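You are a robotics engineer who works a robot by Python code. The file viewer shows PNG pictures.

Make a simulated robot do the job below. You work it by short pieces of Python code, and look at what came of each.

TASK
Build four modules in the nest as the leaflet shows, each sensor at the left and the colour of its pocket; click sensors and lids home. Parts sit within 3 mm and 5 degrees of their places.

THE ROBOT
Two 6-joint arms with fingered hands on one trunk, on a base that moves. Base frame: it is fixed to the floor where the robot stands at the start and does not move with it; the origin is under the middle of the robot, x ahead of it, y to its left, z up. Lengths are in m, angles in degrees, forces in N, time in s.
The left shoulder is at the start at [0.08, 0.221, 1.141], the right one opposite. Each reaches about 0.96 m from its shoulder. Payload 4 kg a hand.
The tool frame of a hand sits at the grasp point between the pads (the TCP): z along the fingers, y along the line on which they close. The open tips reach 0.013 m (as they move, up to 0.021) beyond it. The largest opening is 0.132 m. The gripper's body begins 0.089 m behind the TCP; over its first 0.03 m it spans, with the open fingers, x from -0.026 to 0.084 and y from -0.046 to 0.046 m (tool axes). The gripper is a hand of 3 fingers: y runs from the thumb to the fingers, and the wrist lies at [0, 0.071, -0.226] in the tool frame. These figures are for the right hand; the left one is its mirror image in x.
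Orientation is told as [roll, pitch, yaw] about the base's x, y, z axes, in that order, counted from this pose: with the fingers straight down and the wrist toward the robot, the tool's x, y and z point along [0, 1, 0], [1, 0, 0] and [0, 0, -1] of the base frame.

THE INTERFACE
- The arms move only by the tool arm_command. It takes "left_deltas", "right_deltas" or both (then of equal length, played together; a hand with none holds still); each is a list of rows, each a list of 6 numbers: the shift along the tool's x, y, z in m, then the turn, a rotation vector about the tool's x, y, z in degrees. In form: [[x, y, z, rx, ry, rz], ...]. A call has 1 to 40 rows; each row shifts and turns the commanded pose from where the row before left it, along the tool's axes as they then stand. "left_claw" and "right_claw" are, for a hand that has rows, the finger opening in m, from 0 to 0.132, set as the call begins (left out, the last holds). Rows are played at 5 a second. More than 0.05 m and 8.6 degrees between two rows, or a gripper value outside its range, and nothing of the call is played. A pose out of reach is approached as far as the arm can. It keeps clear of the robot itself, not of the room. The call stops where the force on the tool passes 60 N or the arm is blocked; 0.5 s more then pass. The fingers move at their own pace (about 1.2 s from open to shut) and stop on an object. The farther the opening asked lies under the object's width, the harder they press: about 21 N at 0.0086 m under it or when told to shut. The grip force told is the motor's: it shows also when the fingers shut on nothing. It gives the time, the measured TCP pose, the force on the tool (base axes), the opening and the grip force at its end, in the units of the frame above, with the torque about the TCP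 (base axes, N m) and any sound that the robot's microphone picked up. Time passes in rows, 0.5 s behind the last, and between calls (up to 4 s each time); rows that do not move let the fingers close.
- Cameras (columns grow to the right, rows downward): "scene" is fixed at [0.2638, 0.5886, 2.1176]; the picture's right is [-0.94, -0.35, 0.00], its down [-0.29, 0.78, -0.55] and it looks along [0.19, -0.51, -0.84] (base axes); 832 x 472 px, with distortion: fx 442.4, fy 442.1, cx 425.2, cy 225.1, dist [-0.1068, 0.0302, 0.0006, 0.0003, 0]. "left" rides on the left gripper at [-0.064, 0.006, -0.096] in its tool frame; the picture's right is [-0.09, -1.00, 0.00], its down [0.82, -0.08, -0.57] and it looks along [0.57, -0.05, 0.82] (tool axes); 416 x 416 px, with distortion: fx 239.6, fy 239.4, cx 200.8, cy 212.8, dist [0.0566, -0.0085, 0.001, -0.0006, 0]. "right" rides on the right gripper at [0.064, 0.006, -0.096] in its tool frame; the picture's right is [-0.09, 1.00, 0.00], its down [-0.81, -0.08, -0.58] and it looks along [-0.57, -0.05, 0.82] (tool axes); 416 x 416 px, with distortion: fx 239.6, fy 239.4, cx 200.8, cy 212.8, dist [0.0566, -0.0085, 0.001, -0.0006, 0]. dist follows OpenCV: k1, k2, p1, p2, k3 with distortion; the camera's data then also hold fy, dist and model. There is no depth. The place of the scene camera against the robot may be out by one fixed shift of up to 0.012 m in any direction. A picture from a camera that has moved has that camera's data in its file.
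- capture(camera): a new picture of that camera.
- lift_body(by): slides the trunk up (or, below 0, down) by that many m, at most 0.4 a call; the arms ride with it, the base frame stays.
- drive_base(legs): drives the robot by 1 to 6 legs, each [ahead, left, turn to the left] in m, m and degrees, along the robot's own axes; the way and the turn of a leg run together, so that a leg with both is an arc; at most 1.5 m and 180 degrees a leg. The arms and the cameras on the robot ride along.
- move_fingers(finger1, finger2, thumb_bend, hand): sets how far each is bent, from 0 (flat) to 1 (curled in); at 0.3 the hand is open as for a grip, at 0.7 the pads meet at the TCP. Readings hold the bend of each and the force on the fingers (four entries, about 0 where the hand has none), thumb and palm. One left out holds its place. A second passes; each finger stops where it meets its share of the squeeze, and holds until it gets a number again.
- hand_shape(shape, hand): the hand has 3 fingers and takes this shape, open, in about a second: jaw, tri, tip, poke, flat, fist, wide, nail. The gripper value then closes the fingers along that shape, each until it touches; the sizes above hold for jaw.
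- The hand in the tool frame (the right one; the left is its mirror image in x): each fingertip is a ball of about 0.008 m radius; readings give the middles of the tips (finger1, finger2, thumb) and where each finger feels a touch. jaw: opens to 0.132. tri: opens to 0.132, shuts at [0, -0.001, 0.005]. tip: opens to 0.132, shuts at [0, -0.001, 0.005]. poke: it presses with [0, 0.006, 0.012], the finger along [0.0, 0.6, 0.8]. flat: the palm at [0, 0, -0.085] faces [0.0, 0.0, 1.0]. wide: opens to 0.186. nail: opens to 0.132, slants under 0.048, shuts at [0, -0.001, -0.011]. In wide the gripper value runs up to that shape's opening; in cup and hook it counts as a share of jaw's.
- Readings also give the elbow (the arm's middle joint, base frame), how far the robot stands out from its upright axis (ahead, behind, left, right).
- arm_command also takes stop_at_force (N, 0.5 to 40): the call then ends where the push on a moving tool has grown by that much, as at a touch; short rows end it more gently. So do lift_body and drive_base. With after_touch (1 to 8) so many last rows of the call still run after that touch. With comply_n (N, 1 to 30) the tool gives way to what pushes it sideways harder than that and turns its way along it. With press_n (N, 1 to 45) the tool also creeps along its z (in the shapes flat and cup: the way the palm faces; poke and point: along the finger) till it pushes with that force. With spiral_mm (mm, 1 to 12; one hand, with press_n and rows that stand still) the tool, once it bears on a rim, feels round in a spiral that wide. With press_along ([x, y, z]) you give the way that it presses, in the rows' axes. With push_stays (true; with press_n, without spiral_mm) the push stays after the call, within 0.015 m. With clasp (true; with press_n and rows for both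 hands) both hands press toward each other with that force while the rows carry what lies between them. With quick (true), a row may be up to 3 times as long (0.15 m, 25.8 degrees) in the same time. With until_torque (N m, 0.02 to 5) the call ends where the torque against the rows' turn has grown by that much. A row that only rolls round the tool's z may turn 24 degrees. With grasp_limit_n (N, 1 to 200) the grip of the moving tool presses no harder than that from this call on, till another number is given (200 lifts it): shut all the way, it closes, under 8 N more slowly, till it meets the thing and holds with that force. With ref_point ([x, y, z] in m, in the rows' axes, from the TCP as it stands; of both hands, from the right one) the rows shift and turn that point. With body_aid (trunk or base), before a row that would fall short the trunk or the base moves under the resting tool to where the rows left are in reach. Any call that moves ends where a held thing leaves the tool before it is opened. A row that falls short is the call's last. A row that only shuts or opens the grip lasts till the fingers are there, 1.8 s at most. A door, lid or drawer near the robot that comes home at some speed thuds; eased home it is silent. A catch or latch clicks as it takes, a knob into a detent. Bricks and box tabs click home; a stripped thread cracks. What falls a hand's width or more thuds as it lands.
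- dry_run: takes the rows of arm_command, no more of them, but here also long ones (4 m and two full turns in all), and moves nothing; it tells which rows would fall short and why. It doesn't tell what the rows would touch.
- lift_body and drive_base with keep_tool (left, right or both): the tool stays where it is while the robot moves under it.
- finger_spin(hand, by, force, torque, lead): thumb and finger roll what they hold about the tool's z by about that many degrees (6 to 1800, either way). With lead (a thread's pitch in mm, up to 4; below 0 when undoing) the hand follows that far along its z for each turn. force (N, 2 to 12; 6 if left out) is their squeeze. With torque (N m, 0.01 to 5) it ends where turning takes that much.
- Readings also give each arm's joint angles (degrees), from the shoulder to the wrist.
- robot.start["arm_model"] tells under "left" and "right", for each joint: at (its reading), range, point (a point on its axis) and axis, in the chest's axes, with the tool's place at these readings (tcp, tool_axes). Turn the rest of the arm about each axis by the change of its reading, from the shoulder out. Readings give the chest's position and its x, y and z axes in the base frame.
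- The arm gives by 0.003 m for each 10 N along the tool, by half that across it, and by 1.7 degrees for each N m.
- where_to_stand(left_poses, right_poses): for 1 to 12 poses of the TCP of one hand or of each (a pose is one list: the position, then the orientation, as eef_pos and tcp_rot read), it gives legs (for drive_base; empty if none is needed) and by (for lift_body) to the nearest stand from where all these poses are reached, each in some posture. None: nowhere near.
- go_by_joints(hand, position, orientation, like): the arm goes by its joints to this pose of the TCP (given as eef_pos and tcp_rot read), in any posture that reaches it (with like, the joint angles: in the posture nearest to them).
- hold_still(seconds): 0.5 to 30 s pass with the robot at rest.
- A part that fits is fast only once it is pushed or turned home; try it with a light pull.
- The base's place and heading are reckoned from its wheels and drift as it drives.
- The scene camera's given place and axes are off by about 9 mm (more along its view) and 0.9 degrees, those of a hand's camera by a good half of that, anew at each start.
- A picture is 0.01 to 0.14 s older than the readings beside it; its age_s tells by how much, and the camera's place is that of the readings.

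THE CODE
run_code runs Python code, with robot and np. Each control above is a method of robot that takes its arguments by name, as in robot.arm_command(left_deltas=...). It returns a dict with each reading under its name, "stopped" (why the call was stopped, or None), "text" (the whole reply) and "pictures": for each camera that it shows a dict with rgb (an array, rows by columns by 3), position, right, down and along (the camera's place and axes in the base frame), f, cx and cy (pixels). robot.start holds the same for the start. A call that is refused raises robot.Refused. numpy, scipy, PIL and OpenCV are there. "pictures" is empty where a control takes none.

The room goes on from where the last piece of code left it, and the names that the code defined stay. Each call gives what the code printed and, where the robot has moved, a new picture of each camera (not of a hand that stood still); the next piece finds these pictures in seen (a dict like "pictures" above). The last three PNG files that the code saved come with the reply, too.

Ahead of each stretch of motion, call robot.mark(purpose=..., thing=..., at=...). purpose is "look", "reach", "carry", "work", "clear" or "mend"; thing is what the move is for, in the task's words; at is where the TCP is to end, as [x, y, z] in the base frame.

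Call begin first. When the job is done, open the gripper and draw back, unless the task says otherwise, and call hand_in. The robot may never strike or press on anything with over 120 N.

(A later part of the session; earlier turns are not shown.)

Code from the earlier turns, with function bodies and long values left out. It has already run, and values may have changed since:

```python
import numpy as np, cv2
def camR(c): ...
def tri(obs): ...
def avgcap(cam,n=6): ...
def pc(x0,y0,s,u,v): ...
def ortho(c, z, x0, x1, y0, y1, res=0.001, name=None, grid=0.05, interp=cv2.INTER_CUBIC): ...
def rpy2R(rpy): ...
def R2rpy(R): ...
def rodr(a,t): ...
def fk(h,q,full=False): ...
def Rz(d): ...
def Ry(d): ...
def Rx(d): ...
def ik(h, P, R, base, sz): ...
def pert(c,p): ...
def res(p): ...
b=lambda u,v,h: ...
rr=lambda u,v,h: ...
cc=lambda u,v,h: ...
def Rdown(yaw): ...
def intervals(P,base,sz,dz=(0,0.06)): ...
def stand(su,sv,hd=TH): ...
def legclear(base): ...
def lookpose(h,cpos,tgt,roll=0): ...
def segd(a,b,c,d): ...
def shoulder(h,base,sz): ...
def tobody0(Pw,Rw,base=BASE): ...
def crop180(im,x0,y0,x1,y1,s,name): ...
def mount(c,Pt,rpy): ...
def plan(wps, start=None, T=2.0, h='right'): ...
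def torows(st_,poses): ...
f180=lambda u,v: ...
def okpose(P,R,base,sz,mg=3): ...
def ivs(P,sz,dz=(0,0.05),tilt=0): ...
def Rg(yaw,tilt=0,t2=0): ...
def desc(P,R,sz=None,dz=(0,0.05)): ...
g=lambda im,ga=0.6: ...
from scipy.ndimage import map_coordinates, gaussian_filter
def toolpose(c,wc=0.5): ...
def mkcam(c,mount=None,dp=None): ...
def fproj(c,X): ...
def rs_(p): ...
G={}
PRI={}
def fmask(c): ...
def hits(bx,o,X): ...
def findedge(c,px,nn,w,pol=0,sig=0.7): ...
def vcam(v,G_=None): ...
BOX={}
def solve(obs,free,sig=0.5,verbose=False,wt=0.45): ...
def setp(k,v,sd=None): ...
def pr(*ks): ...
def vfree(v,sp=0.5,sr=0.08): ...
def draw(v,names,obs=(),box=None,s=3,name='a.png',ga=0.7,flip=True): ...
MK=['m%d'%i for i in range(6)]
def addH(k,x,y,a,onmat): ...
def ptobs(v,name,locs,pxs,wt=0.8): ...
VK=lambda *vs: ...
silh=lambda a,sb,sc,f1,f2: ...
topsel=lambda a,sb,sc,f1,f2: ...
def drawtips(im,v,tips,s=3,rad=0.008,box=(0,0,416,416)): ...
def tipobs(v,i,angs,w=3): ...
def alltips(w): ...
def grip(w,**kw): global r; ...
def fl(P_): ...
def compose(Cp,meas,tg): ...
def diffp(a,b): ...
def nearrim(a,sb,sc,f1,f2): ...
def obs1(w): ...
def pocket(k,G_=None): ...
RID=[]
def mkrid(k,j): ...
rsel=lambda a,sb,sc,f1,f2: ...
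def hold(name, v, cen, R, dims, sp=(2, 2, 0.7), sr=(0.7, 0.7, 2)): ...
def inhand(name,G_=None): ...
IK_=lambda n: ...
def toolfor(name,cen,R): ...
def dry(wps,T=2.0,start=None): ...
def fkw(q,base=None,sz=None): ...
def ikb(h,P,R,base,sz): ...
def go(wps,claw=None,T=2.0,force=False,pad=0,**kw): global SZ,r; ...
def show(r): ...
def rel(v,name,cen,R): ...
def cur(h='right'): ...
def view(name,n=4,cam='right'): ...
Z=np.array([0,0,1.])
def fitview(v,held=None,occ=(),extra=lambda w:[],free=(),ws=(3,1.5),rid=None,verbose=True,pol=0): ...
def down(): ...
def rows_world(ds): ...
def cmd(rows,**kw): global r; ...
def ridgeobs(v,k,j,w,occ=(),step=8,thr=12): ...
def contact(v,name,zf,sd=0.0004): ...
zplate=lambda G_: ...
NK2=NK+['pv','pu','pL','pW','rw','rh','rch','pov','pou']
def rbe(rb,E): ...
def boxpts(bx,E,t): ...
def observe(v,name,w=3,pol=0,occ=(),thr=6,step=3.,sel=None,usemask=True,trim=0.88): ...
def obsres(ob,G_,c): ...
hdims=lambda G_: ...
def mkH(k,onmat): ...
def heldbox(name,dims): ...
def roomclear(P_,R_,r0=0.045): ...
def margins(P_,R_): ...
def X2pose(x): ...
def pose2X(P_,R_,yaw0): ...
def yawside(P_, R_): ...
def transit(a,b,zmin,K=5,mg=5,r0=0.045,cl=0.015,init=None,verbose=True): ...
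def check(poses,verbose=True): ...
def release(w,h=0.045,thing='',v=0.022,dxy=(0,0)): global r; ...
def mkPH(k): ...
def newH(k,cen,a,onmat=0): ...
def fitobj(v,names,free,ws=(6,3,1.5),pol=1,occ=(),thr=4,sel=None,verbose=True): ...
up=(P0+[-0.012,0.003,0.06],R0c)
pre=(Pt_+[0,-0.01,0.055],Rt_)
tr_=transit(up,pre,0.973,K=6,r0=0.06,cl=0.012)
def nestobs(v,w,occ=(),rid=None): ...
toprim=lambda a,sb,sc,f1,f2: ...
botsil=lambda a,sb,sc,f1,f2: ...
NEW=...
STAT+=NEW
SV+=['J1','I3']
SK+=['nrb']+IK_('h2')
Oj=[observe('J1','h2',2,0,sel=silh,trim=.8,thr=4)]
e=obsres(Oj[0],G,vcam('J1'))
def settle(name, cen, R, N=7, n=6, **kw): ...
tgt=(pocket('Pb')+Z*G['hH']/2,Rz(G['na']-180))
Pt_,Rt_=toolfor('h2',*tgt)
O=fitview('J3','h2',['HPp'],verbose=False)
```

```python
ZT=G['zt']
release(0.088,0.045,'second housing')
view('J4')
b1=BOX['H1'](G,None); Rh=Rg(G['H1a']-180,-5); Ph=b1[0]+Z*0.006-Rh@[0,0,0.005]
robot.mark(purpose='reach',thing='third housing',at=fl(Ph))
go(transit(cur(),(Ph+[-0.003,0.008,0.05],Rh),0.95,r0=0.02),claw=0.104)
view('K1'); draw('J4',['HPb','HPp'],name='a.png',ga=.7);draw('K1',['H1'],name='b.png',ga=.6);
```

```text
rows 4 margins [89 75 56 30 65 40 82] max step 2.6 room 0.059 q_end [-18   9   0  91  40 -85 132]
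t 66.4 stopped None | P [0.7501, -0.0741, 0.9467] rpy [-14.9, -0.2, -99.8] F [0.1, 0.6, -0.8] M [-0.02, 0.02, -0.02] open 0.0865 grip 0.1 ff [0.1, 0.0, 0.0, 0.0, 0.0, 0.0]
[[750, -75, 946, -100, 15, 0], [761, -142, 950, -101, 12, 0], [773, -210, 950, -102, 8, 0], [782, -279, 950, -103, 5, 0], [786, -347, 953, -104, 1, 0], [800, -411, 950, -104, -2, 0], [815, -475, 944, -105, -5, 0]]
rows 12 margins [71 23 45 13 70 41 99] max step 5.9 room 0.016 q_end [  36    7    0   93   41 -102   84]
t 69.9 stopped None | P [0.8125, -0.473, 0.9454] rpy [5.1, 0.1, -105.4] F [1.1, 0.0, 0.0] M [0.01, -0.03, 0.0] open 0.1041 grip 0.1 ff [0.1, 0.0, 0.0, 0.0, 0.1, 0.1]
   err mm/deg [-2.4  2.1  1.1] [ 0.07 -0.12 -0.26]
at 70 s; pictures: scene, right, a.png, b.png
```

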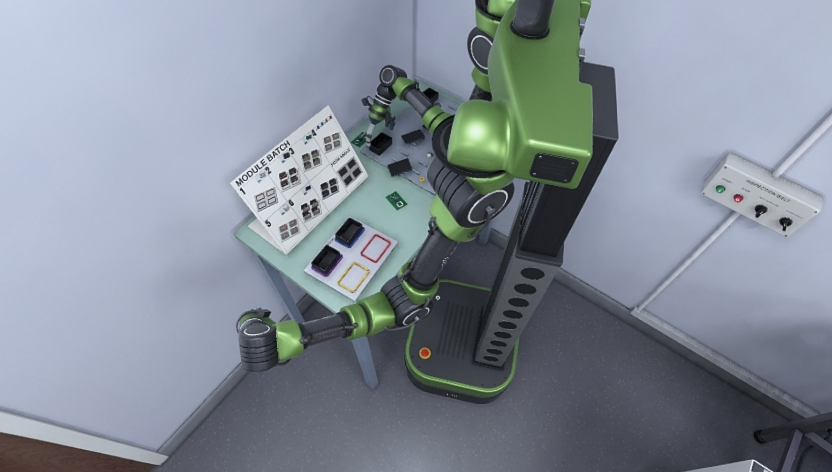

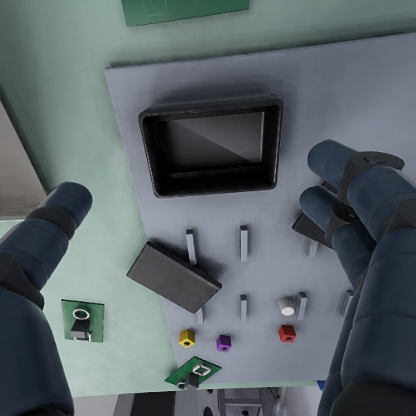

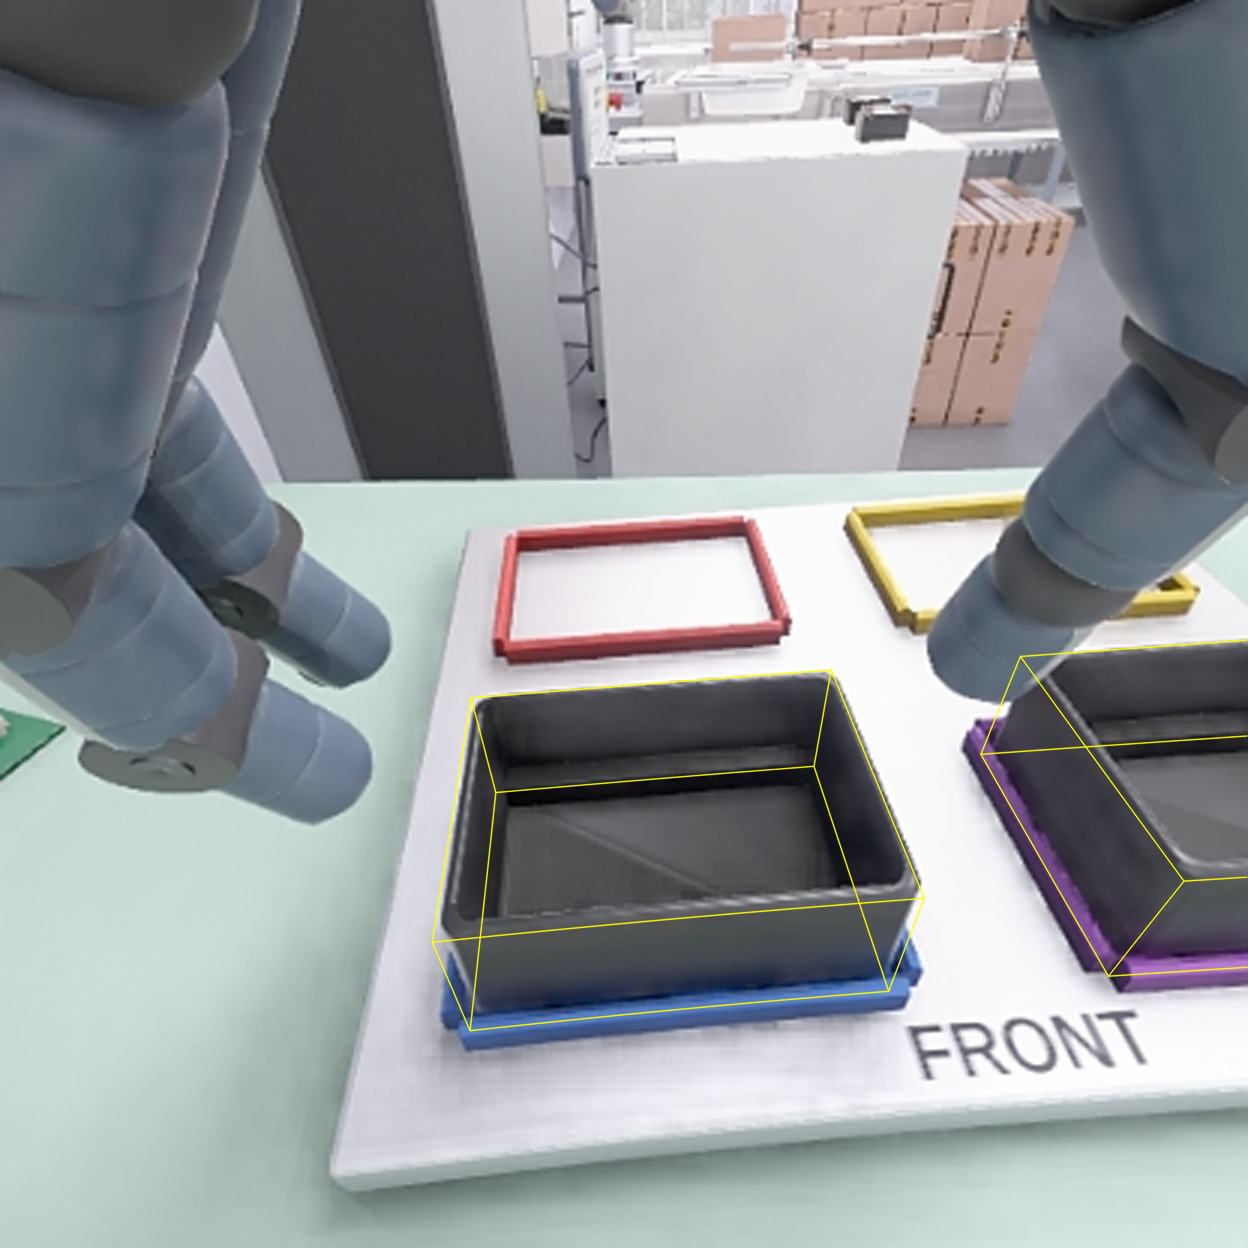

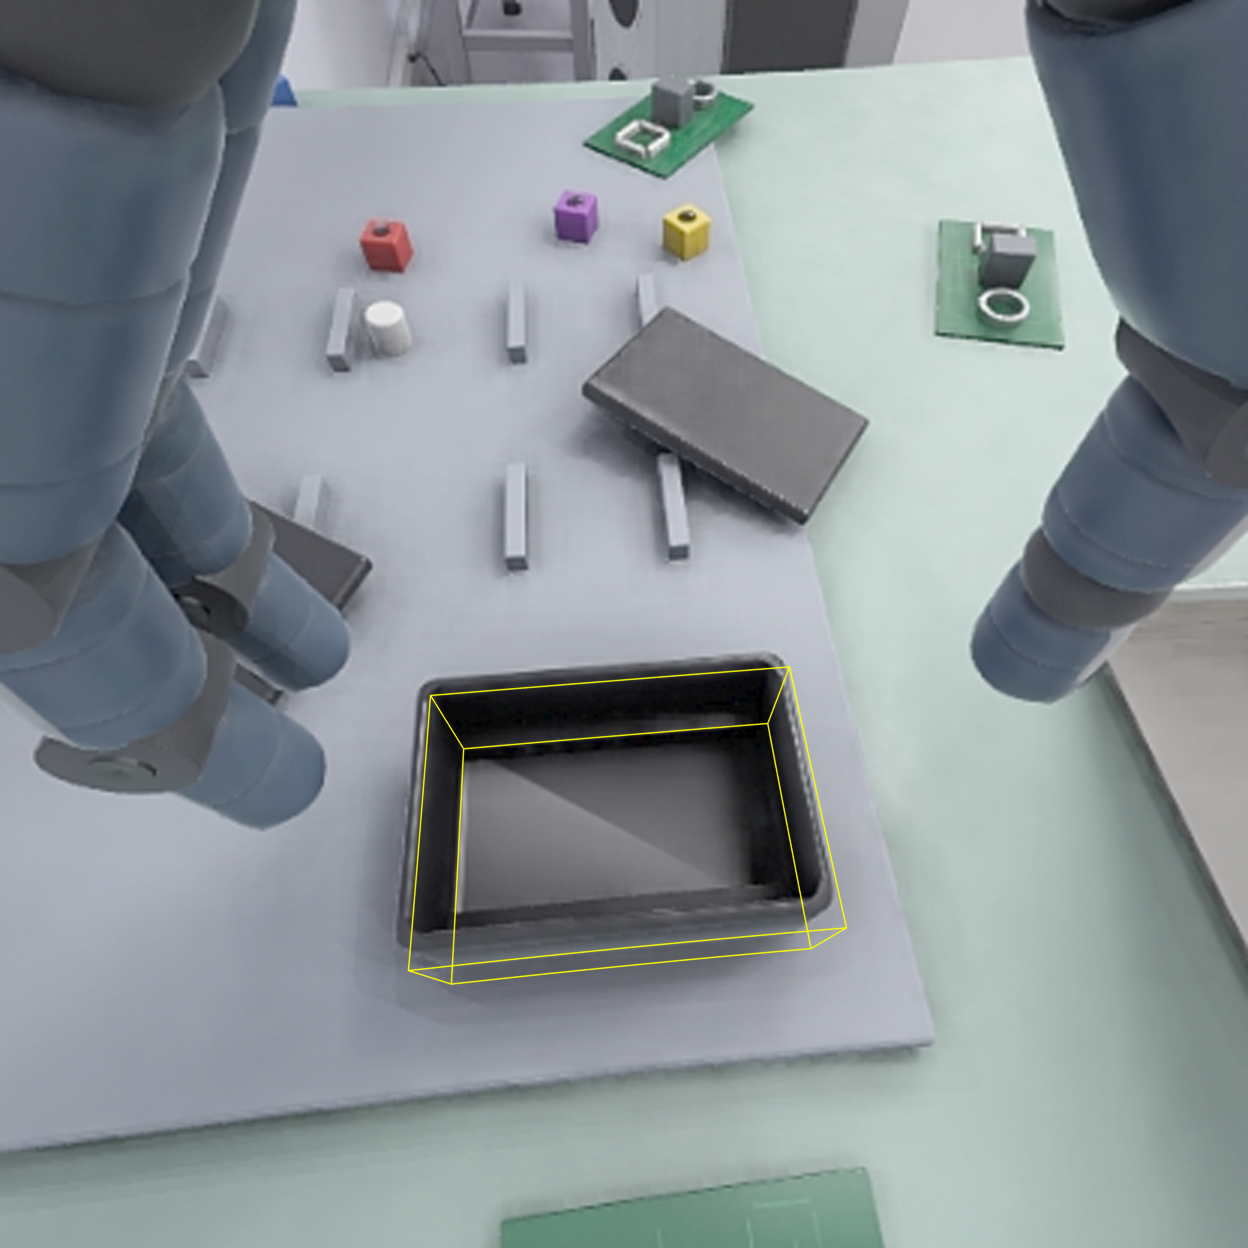

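```python
newH('H1n',[G['H1x'],G['H1y']],G['H1a'],1)
O=fitobj('K1',['H1n'],['H1nx','H1ny','H1na'],ws=(7,4,1.5)); pr('H1x','H1y','H1a')
b1=BOX['H1n'](G,None); Rh=Rg(G['H1na']-180,-5); Ph=b1[0]+Z*0.005-Rh@[0,0,0.005]
go([(Ph+Z*0.03,Rh,0.025),(Ph,Rh,0.018)],T=1.5)
view('K2'); O=fitobj('K2',['H1n'],['H1nx','H1ny','H1na'],ws=(3,1.5)); c=vcam('K2'); off=c['Rt'].T@(BOX['H1n'](G,None)[0]-c['Pt'])*1e3; print(np.round(off,1))
assert abs(off[1])<4
grip(0.0); view('K3')
b1=BOX['H1n'](G,None); hold('h1','K3',b1[0],b1[1],hdims); O=fitobj('K3',['h1'],IK_('h1'))
draw('K3',['h1'],O,name='a.png',ga=.6);
```

```text
K1 H1n:107/0.39
H1nx=0.8183(0.0001)  H1ny=-0.4840(0.0001)  H1na=74.8158(0.2897)
H1x=0.8183(0.0009)  H1y=-0.4832(0.0007)  H1a=74.8567(0.7058)
rows 5 margins [71 29 54 14 81 89 79] max step 3.5 room 0.048 q_end [ 36   8   0  83  40 -96  77]
t 71.3 stopped None | P [0.818, -0.483, 0.8917] rpy [5.0, -0.3, -105.0] F [0.4, 0.5, -0.3] M [0.01, 0.01, 0.0] open 0.1041 grip 0.1 ff [0.0, 0.0, 0.0, 0.0, 0.0, 0.1]
   err mm/deg [ 0.1  0.9 -1.6] [-0.29  0.08  0.18]
K2 H1n:71/0.74
H1nx=0.8181(0.0004)  H1ny=-0.4837(0.0001)  H1na=73.9646(0.4420)
[-1.3 -0.1  8. ]
t 72.9 stopped None | P [0.8181, -0.483, 0.8921] rpy [5.0, -0.3, -105.1] F [0.0, 0.3, 0.2] M [0.02, -0.08, 0.04] open 0.0748 grip 21.1 ff [10.4, 10.5, 0.0, 0.0, 20.8, 0.0]
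tips [[0.0123, 0.0451, 0.0049], [-0.0121, 0.046, 0.0043], [-0.0002, -0.0478, 0.0037]]
K3 h1:104/0.15
h1_t0=0.9878(0.0704)  h1_t1=1.9477(0.1827)  h1_t2=1.6081(0.1451)  h1_r0=0.1720(0.5184)  h1_r1=-0.5958(0.4852)  h1_r2=1.2013(0.2889)
at 73 s; pictures: scene, right, a.png
```

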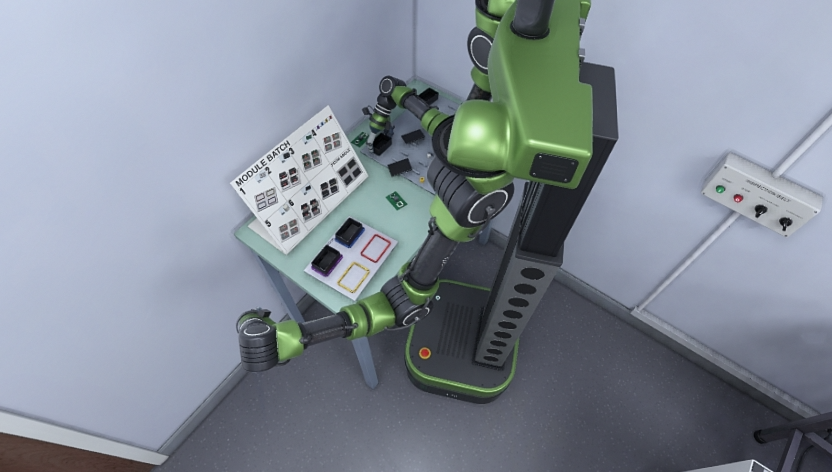

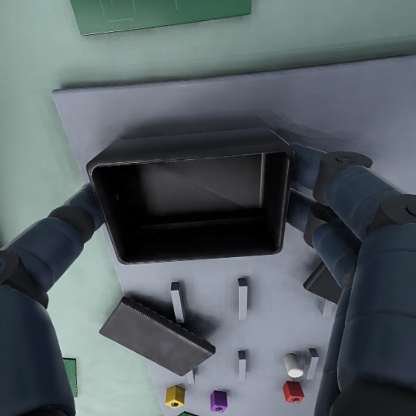

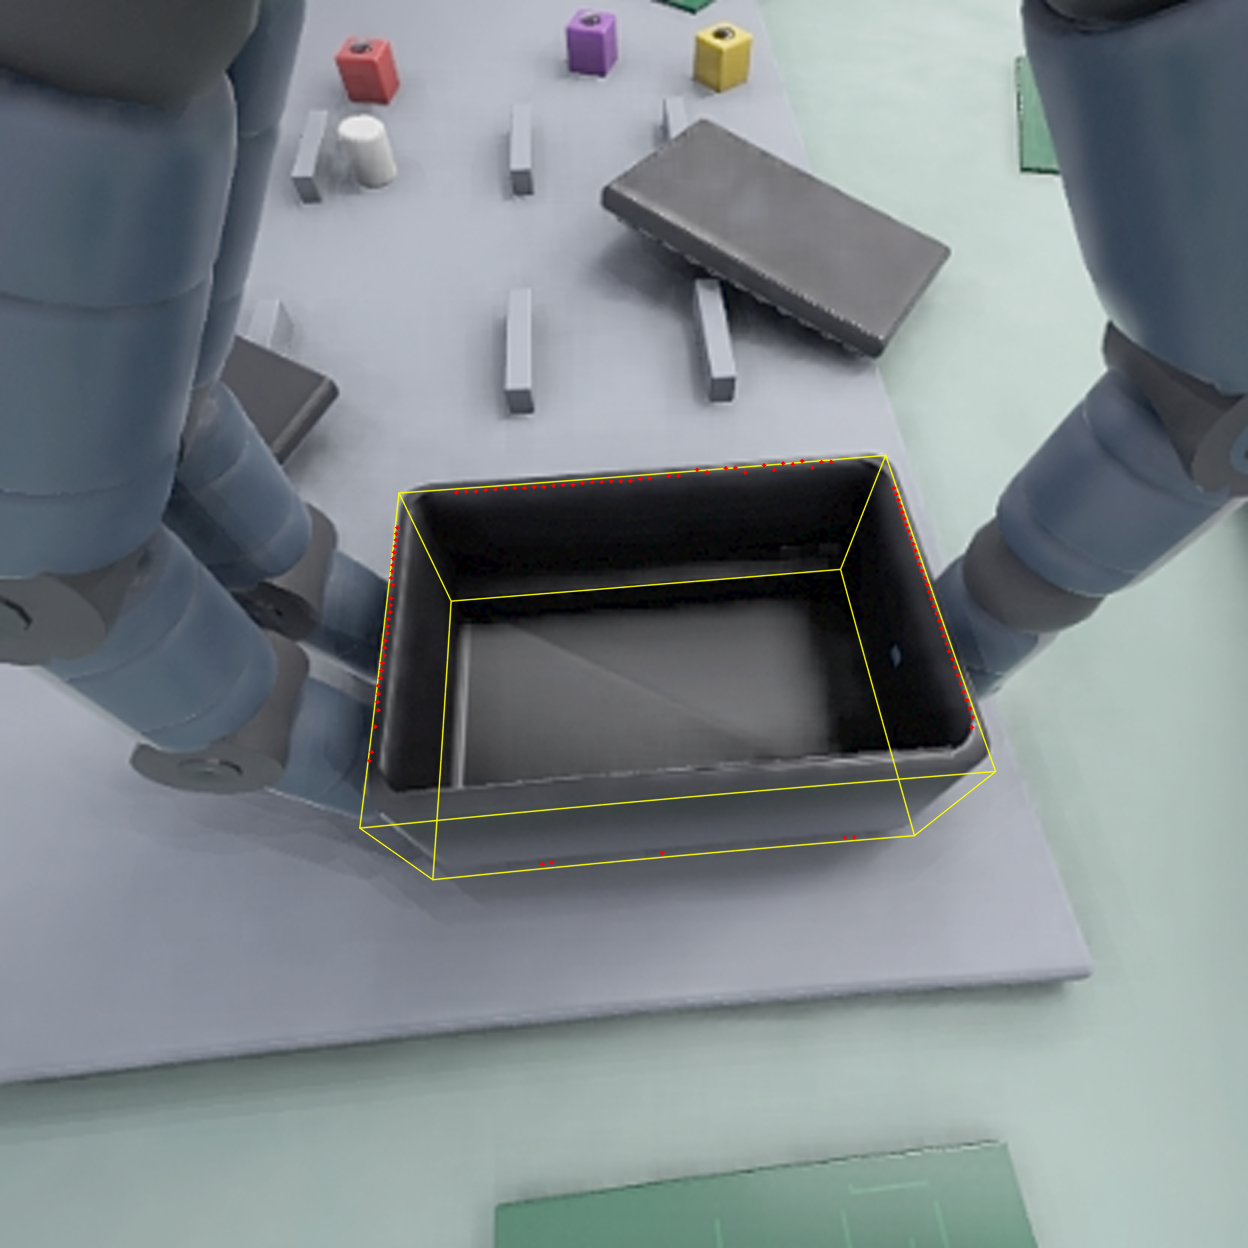

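```python
def findedge(c,px,nn,w,pol=0,sig=0.7):
    if 'fl' not in c: c['fl']=c['rgb'].astype(np.float32)
    outer=np.ndim(pol)==0 and abs(pol)==2
    ss=np.arange(-w-1.5,w+1.51,0.25); tt=np.stack([-nn[:,1],nn[:,0]],1); prof=0
    for o in(-1,0,1):
        Q=px[:,None]+ss[None,:,None]*nn[:,None]+o*tt[:,None]
        prof=prof+cv2.remap(c['fl'],Q[...,0].astype(np.float32),Q[...,1].astype(np.float32),cv2.INTER_CUBIC,borderMode=cv2.BORDER_REPLICATE)/3
    d=gaussian_filter(prof,(0,sig*2,0),order=(0,1,0))*4
    if np.ndim(pol)==1: gm=np.maximum(d@np.array(pol,float),0)
    else: gm=np.linalg.norm(d,axis=2)/1.73 if pol==0 else np.maximum(np.sign(pol)*d.mean(2),0)
    sc=gm*np.exp(-(ss/(1.3*w))**2/2); sc[:,np.abs(ss)>w]=0
    pk=np.zeros_like(sc,bool); pk[:,1:-1]=(gm[:,1:-1]>=gm[:,:-2])&(gm[:,1:-1]>=gm[:,2:]); sc=sc*pk
    if outer:
        gp=gm*(sc>0); sc=((gp>=0.35*gp.max(1,keepdims=True))&(gp>5))*(ss+100)
    j=np.clip(sc.argmax(1),1,len(ss)-2); i=np.arange(len(px)); a,b,cq=gm[i,j-1],gm[i,j],gm[i,j+1]
    off=ss[j]+0.25*np.clip((a-cq)/(2*(a-2*b+cq)-1e-9),-1,1)
    return px+off[:,None]*nn,np.where(sc[i,j]>0,b,0)
O1=fitobj('K1',['H1n'],['H1nx','H1ny','H1na'],ws=(8,4,3),pol=2)
O2=fitobj('K2',['H1n'],['H1nx','H1ny','H1na'],ws=(4,3),pol=2)
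b1=BOX['H1n'](G,None); hold('h1','K3',b1[0],b1[1],hdims); O=fitobj('K3',['h1'],IK_('h1'),ws=(5,3),pol=2)
draw('K1',['H1n'],O1,box=(125,80,295,215),s=7,name='a.png',ga=.7);draw('K2',['H1n'],O2,box=(70,110,310,280),s=5,name='b.png',ga=.7);draw('K3',['h1'],O,box=(70,110,310,280),s=5,name='c.png',ga=.7);
```

```text
K1 H1n:128/0.34
H1nx=0.8139(0.0001)  H1ny=-0.4828(0.0001)  H1na=74.8599(0.2689)
K2 H1n:106/0.63
H1nx=0.8134(0.0001)  H1ny=-0.4823(0.0001)  H1na=74.7046(0.3131)
K3 h1:100/0.20
h1_t0=0.9110(0.0935)  h1_t1=-1.2550(0.2505)  h1_t2=1.7992(0.2104)  h1_r0=0.2720(0.6152)  h1_r1=-0.2916(0.4909)  h1_r2=0.2807(0.4008)
at 73 s; pictures: a.png, b.png, c.png
```

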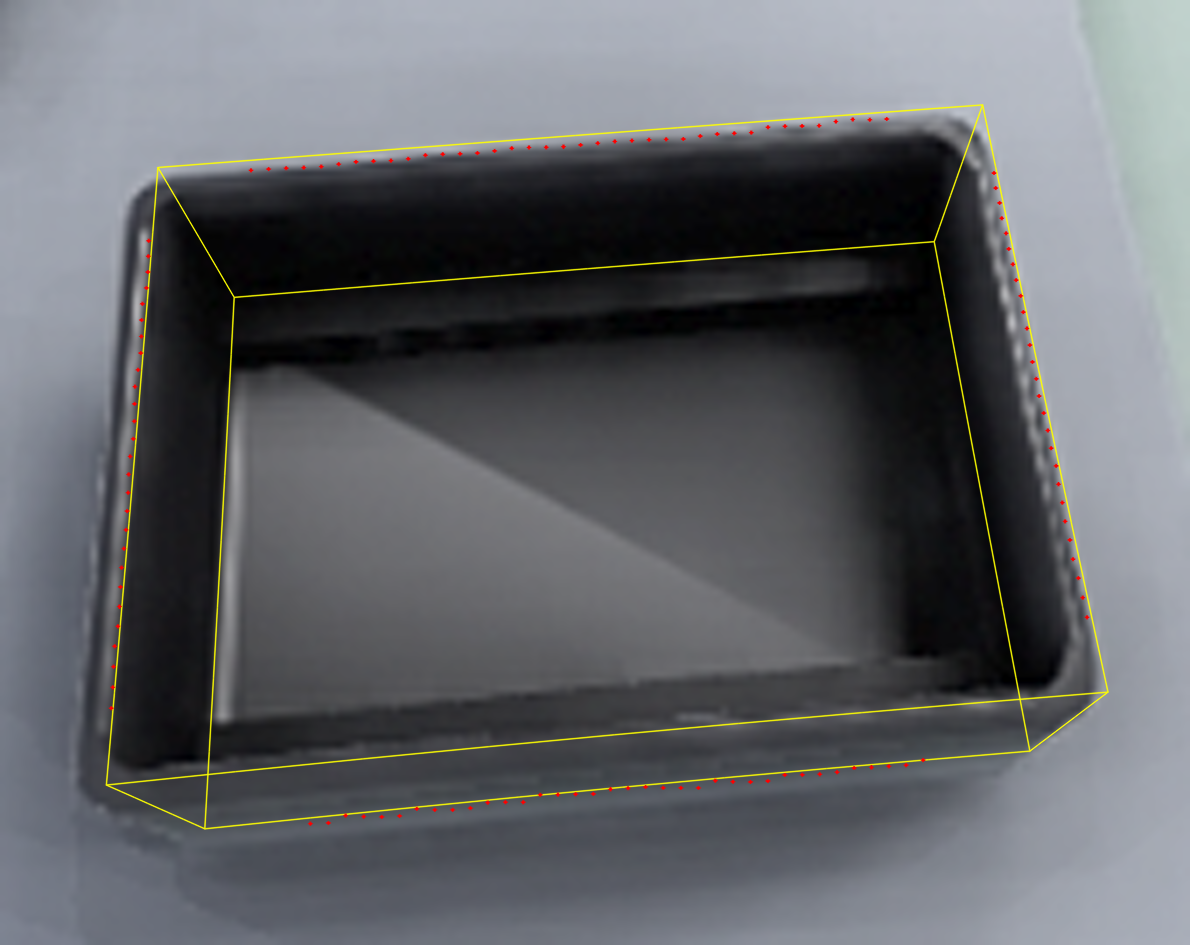

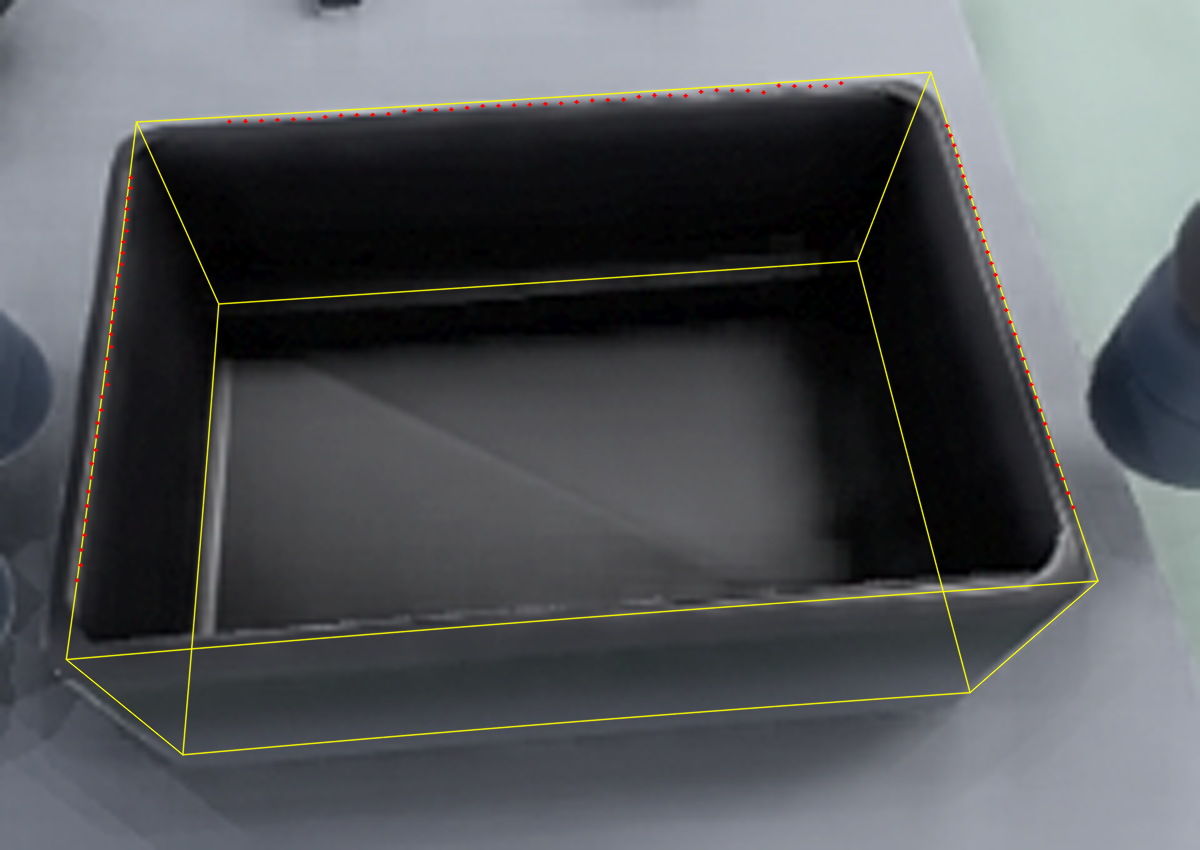

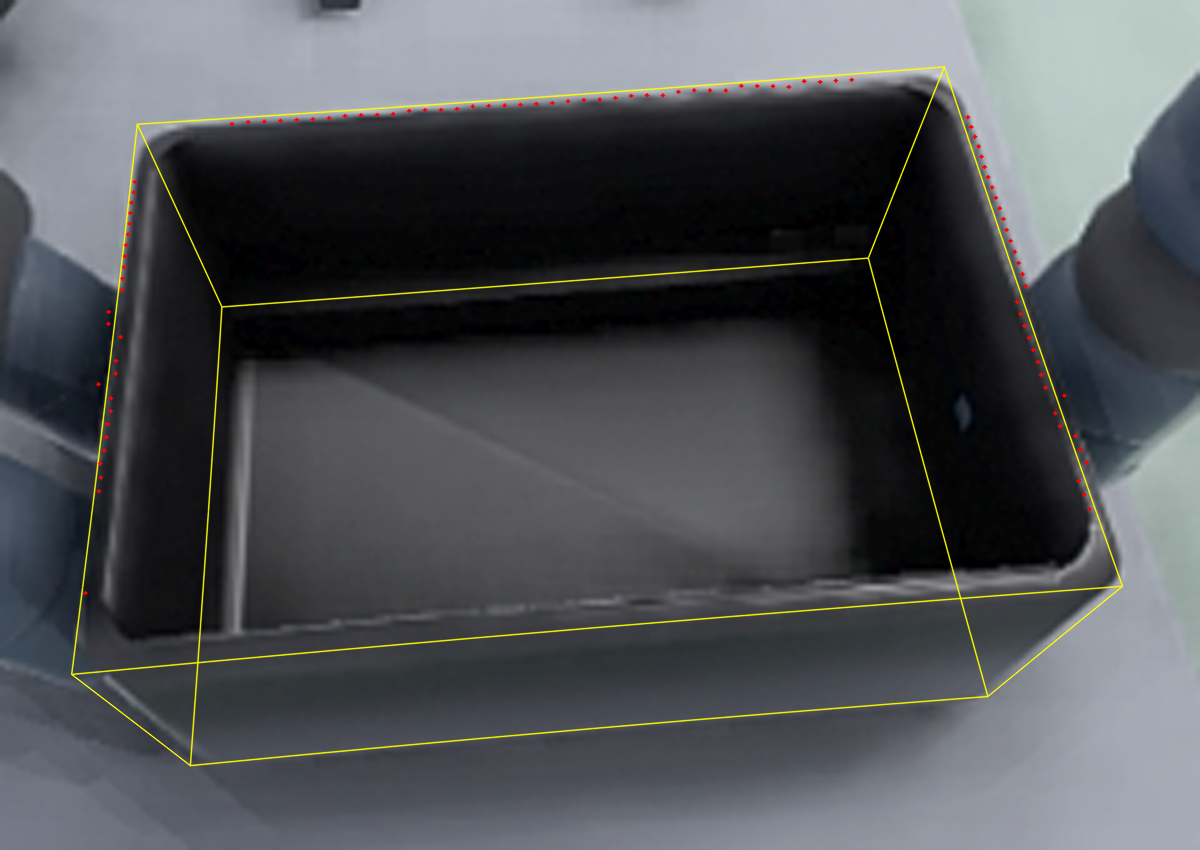

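```python
cC,cK,cK3=vcam('C'),vcam('K1'),vcam('K2')
def T2(n,a,b,c3=None):
    ob=[(cC,f180(*a)),(cK,f180(*b))]+([(cK3,f180(*c3))] if c3 else []); X,e=tri(ob); print(n,np.round(X,4),e)
T2('rail2 far top',(501,786),(516,557),(519,391))
T2('rail2 near top',(477,905),(516,464),(520,290))
T2('rail1 far top',(349,772),(679,545),(722,377))
T2('L1 corner right',(357,962),(585,385),(603,191))
T2('L1 corner near',(150,1174),(667,308),(703,120))
T2('L1 corner left',(42,933),(868,422),(950,251))
T2('L2 corner',(630,776),(370,564),(338,386))
T2('H1 rim near-left',(332,580),(782,656))
T2('H1 rim near-right',(568,603),(422,682))
T2('H1 rim far-right',(597,488),(400,942))
T2('H1 rim far-left',(383,474),(830,905))
T2('BB',(426,473),(866,1167))
```

```text
rail2 far top [ 0.7347 -0.4871  0.8765] [array([ 0.7, -0.3]), array([ 0.1, -0.8]), array([0.7, 0.6])]
rail2 near top [ 0.701  -0.4783  0.8774] [array([ 2.1, -0.5]), array([ 0.5, -1. ]), array([1.4, 0.3])]
rail1 far top [ 0.7471 -0.4412  0.877 ] [array([ 0.6, -0.1]), array([ 0.3, -0.7]), array([0.3, 0.5])]
L1 corner right [ 0.6892 -0.4512  0.8904] [array([ 2.7, -0.5]), array([ 0.9, -1.3]), array([1. , 0.4])]
L1 corner near [ 0.6563 -0.4103  0.8847] [array([ 1.5, -0.4]), array([ 0.2, -0.8]), array([0.5, 0.4])]
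L1 corner left [ 0.7172 -0.3605  0.8702] [array([ 1., -0.]), array([ 0.3, -0.6]), array([0.3, 0.2])]
L2 corner [ 0.7281 -0.5255  0.8835] [array([ 1.6, -0.6]), array([ 0. , -0.6]), array([2.3, 0.2])]
H1 rim near-left [ 0.8017 -0.4403  0.905 ] [array([1.4, 0.1]), array([ 1.7, -0.9])]
H1 rim near-right [ 0.7799 -0.5156  0.9046] [array([-0.2,  0. ]), array([-0.2,  0.1])]
H1 rim far-right [ 0.8297 -0.5301  0.9037] [array([ 0.6, -0.2]), array([ 1.3, -0.6])]
H1 rim far-left [ 0.8511 -0.4537  0.9029] [array([0.9, 0. ]), array([ 1.4, -0.7])]
BB [ 0.894  -0.4586  0.8627] [array([ 0.3, -0. ]), array([ 0.6, -0.4])]
at 73 s; pictures: none, as the robot has not moved
```

```python
setp('H1nz',0.003,0.004); setp('H1nr',0,1.5); setp('H1np',0,1.5); G['H1nx']=0.8155;G['H1ny']=-0.4845
K_=['H1nx','H1ny','H1na','H1nz']
for v in('K1','K2','C'): O=fitobj(v,['H1n'],K_,ws=(4,3,2),pol=2,sel=toprim if v!='C' else silh)
for w in(3,2):
    O=[observe(v,'H1n',w,2,sel=toprim,trim=.8) for v in('K1','K2','C')]; solve(O,K_+VK('K1','K2'),verbose=w==2)
pr(*K_); print([np.round([G[k] for k in vfree(v)],2) for v in('K1','K2')])
draw('K1',['H1n'],O,box=(125,80,295,215),s=7,name='a.png',ga=.7);draw('K2',['H1n'],O,box=(70,110,310,280),s=5,name='b.png',ga=.7);draw('C',['H1n'],O,box=(200,185,320,270),s=10,name='c.png',ga=.7);
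```

```text
K1 H1n:96/0.12
H1nx=0.8158(0.0002)  H1ny=-0.4843(0.0001)  H1na=74.8826(0.3032)  H1nz=0.0047(0.0003)
K2 H1n:110/0.09
H1nx=0.8158(0.0002)  H1ny=-0.4841(0.0001)  H1na=74.7516(0.2230)  H1nz=0.0032(0.0001)
C H1n:69/0.17
H1nx=0.8178(0.0008)  H1ny=-0.4835(0.0004)  H1na=74.7278(0.7026)  H1nz=0.0009(0.0009)
C H1n:36/0.20
K1 H1n:91/0.14
K2 H1n:101/0.17
H1nx=0.8163(0.0003)  H1ny=-0.4833(0.0003)  H1na=74.8871(0.2170)  H1nz=0.0013(0.0003)
[array([-0.01, -0.01, -0.01,  0.24,  0.02,  0.13]), array([-0.01,  0.  ,  0.01,  0.26, -0.33,  0.34])]
at 73 s; pictures: a.png, b.png, c.png
```

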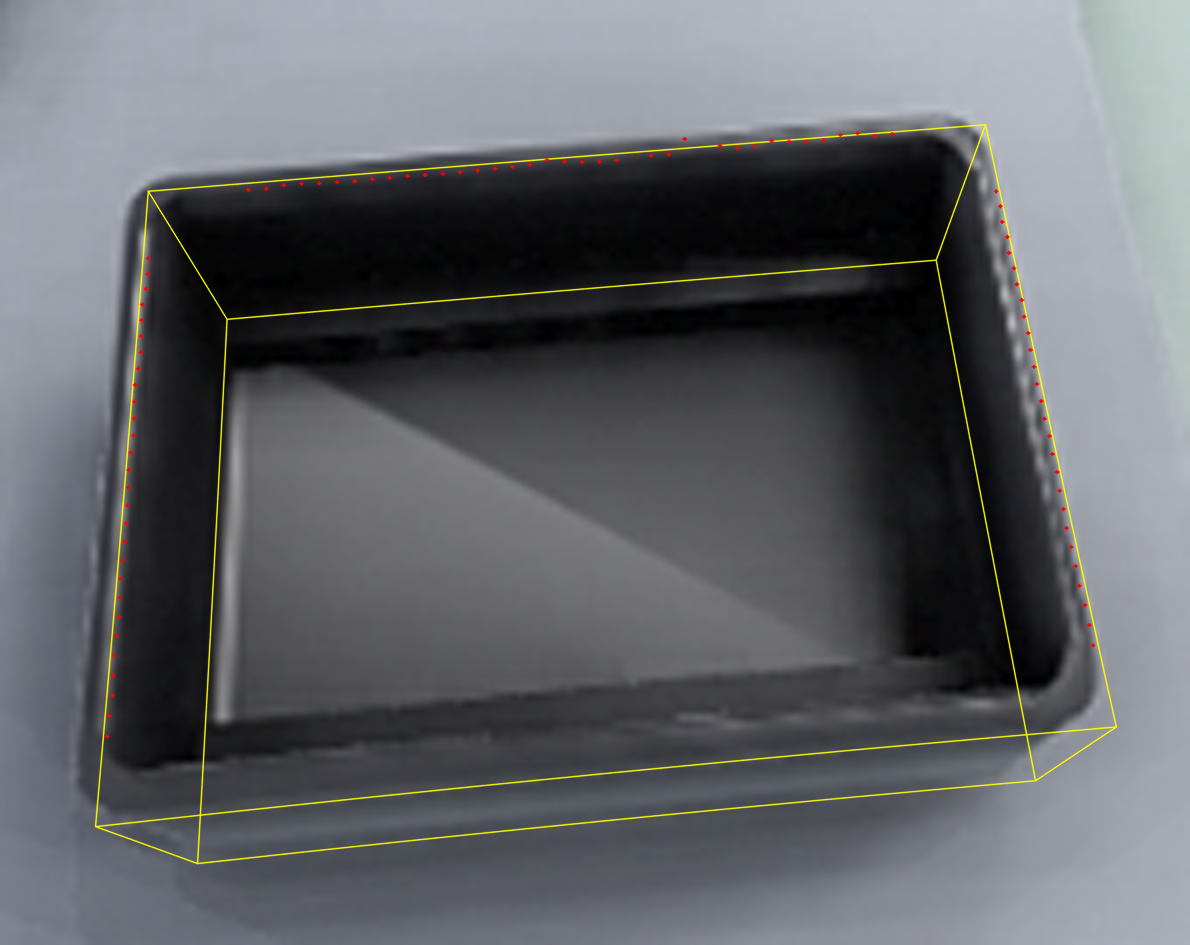

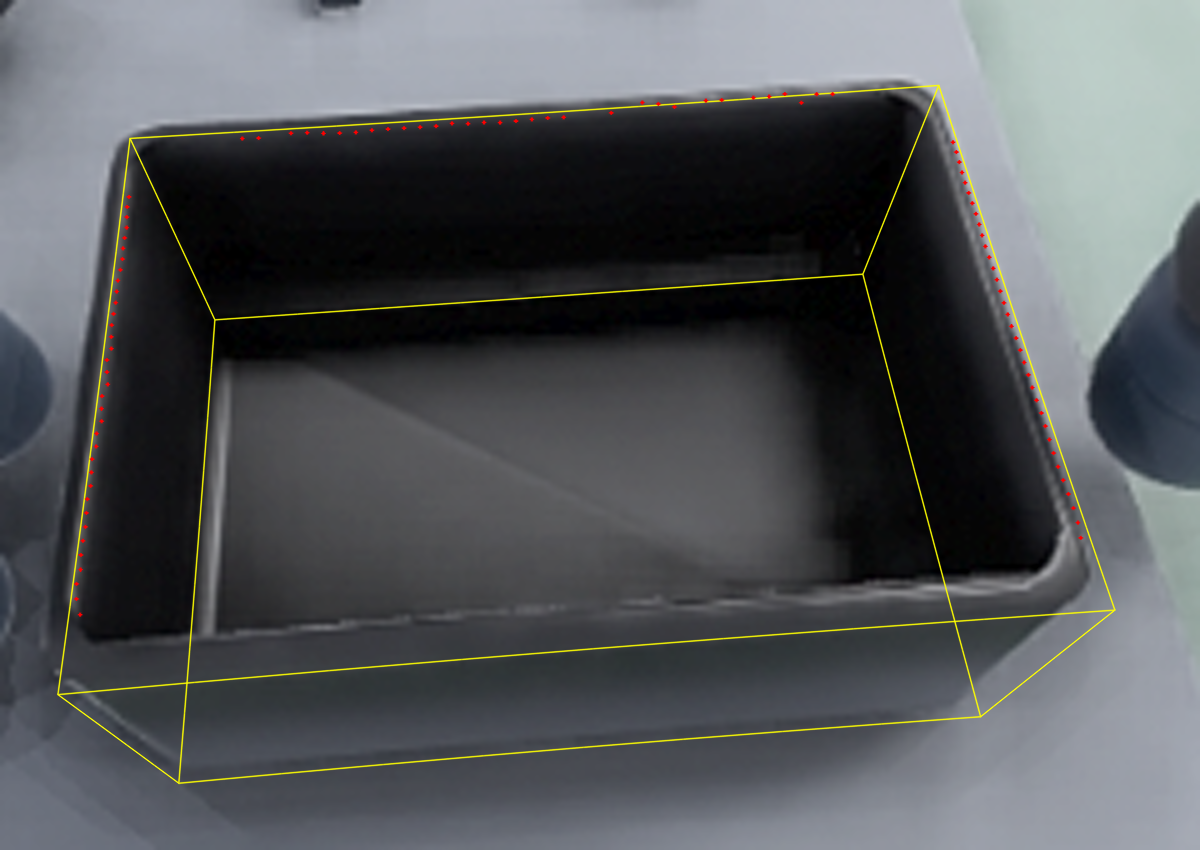

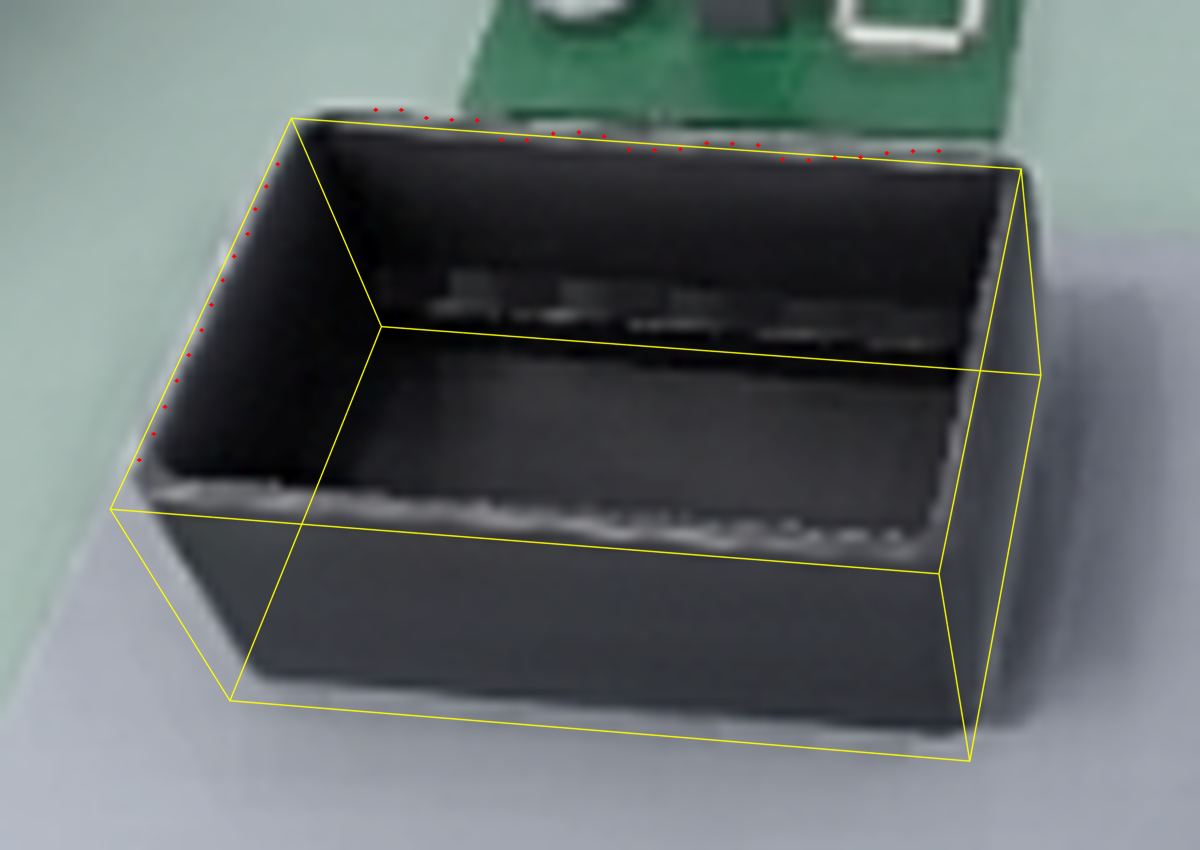

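```python
for v in('K1','K2'):
    for k in vfree(v): G[k]=0
G.update(H1nx=0.8158,H1ny=-0.4841,H1na=74.8,H1nz=0.0034)
b1=BOX['H1n'](G,None); hold('h1','K3',b1[0],b1[1],hdims,sp=(2,0.7,0.4),sr=(0.4,0.4,1)); G['h1_t0']=2.0
O=fitobj('K3',['h1'],IK_('h1'),ws=(2.5,2),pol=2,sel=toprim); print(np.round(inhand('h1')[0]*1e3,2),np.round(inhand('h2')[0]*1e3,2))
draw('K3',['h1'],O,box=(70,110,310,280),s=5,name='b.png',ga=.7)
tgt=(pocket('Pr')+Z*G['hH']/2,Rz(G['na'])); Pt_,Rt_=toolfor('h1',*tgt); print(Pt_,R2rpy(Rt_))
P0,R0c=cur(); up=(P0+[-0.004,0,0.045],R0c); pre=(Pt_+[0,-0.015,0.052],Rt_)
tr_=transit(up,pre,0.955,K=4,r0=0.06,cl=0.012)
robot.mark(purpose='carry',thing='third housing to the red pocket',at=fl(Pt_))
go([up+(0.025,)]+tr_+[(Pt_+Z*0.017,Rt_,0.02)],pad=1)
view('M1'); O=fitview('M1','h1',['HPp','HPb']); rel('M1','h1',*tgt); draw('M1',['h1'],O,name='a.png',ga=.7);
```

```text
K3 h1:88/0.10
h1_t0=2.5196(0.0826)  h1_t1=0.2644(0.1841)  h1_t2=-0.1169(0.1601)  h1_r0=0.0989(0.3592)  h1_r1=-0.0735(0.3267)  h1_r2=0.2939(0.2883)
[-3.39 -1.61  4.83] [-1.83  0.18 13.7 ]
[ 0.6458129  -0.05677642  0.89711588] [  5.12897374  -0.34260423 -99.98936515]
[[815, -484, 937, -105, -5, 0], [781, -401, 955, -104, -5, 0], [747, -319, 955, -103, -5, 0], [713, -237, 955, -102, -5, 0], [680, -154, 955, -101, -5, 0], [646, -72, 949, -100, -5, 0]]
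rows 16 margins [69 12 29 14 46 33 81] max step 9.1 room 0.033 q_end [-38 -12   0 108  20 -61 139]
t 77.3 stopped None | P [0.6469, -0.055, 0.9155] rpy [5.1, -0.2, -99.9] F [-0.5, 0.4, 0.9] M [0.03, -0.02, 0.0] open 0.0747 grip 20.6 ff [10.6, 10.7, 0.0, 0.0, 21.2, 0.1]
   err mm/deg [1.1 1.8 1.4] [0.15 0.   0.09]
M1 nest:16/0.12 Pp1:1/1.41 Pb0:18/0.08 Py0:5/0.33 Py1:10/1.09 Py2:7/0.17 Pr2:14/0.14
M1 dp [-0.04 -0.02 -0.06  1.03 -0.84 -0.31]
held - target [mm, target axes] [ 1.18 -1.57 18.5 ] rot [ 0.04 -0.1  -0.05]
at 77 s; pictures: scene, right, b.png, a.png
```

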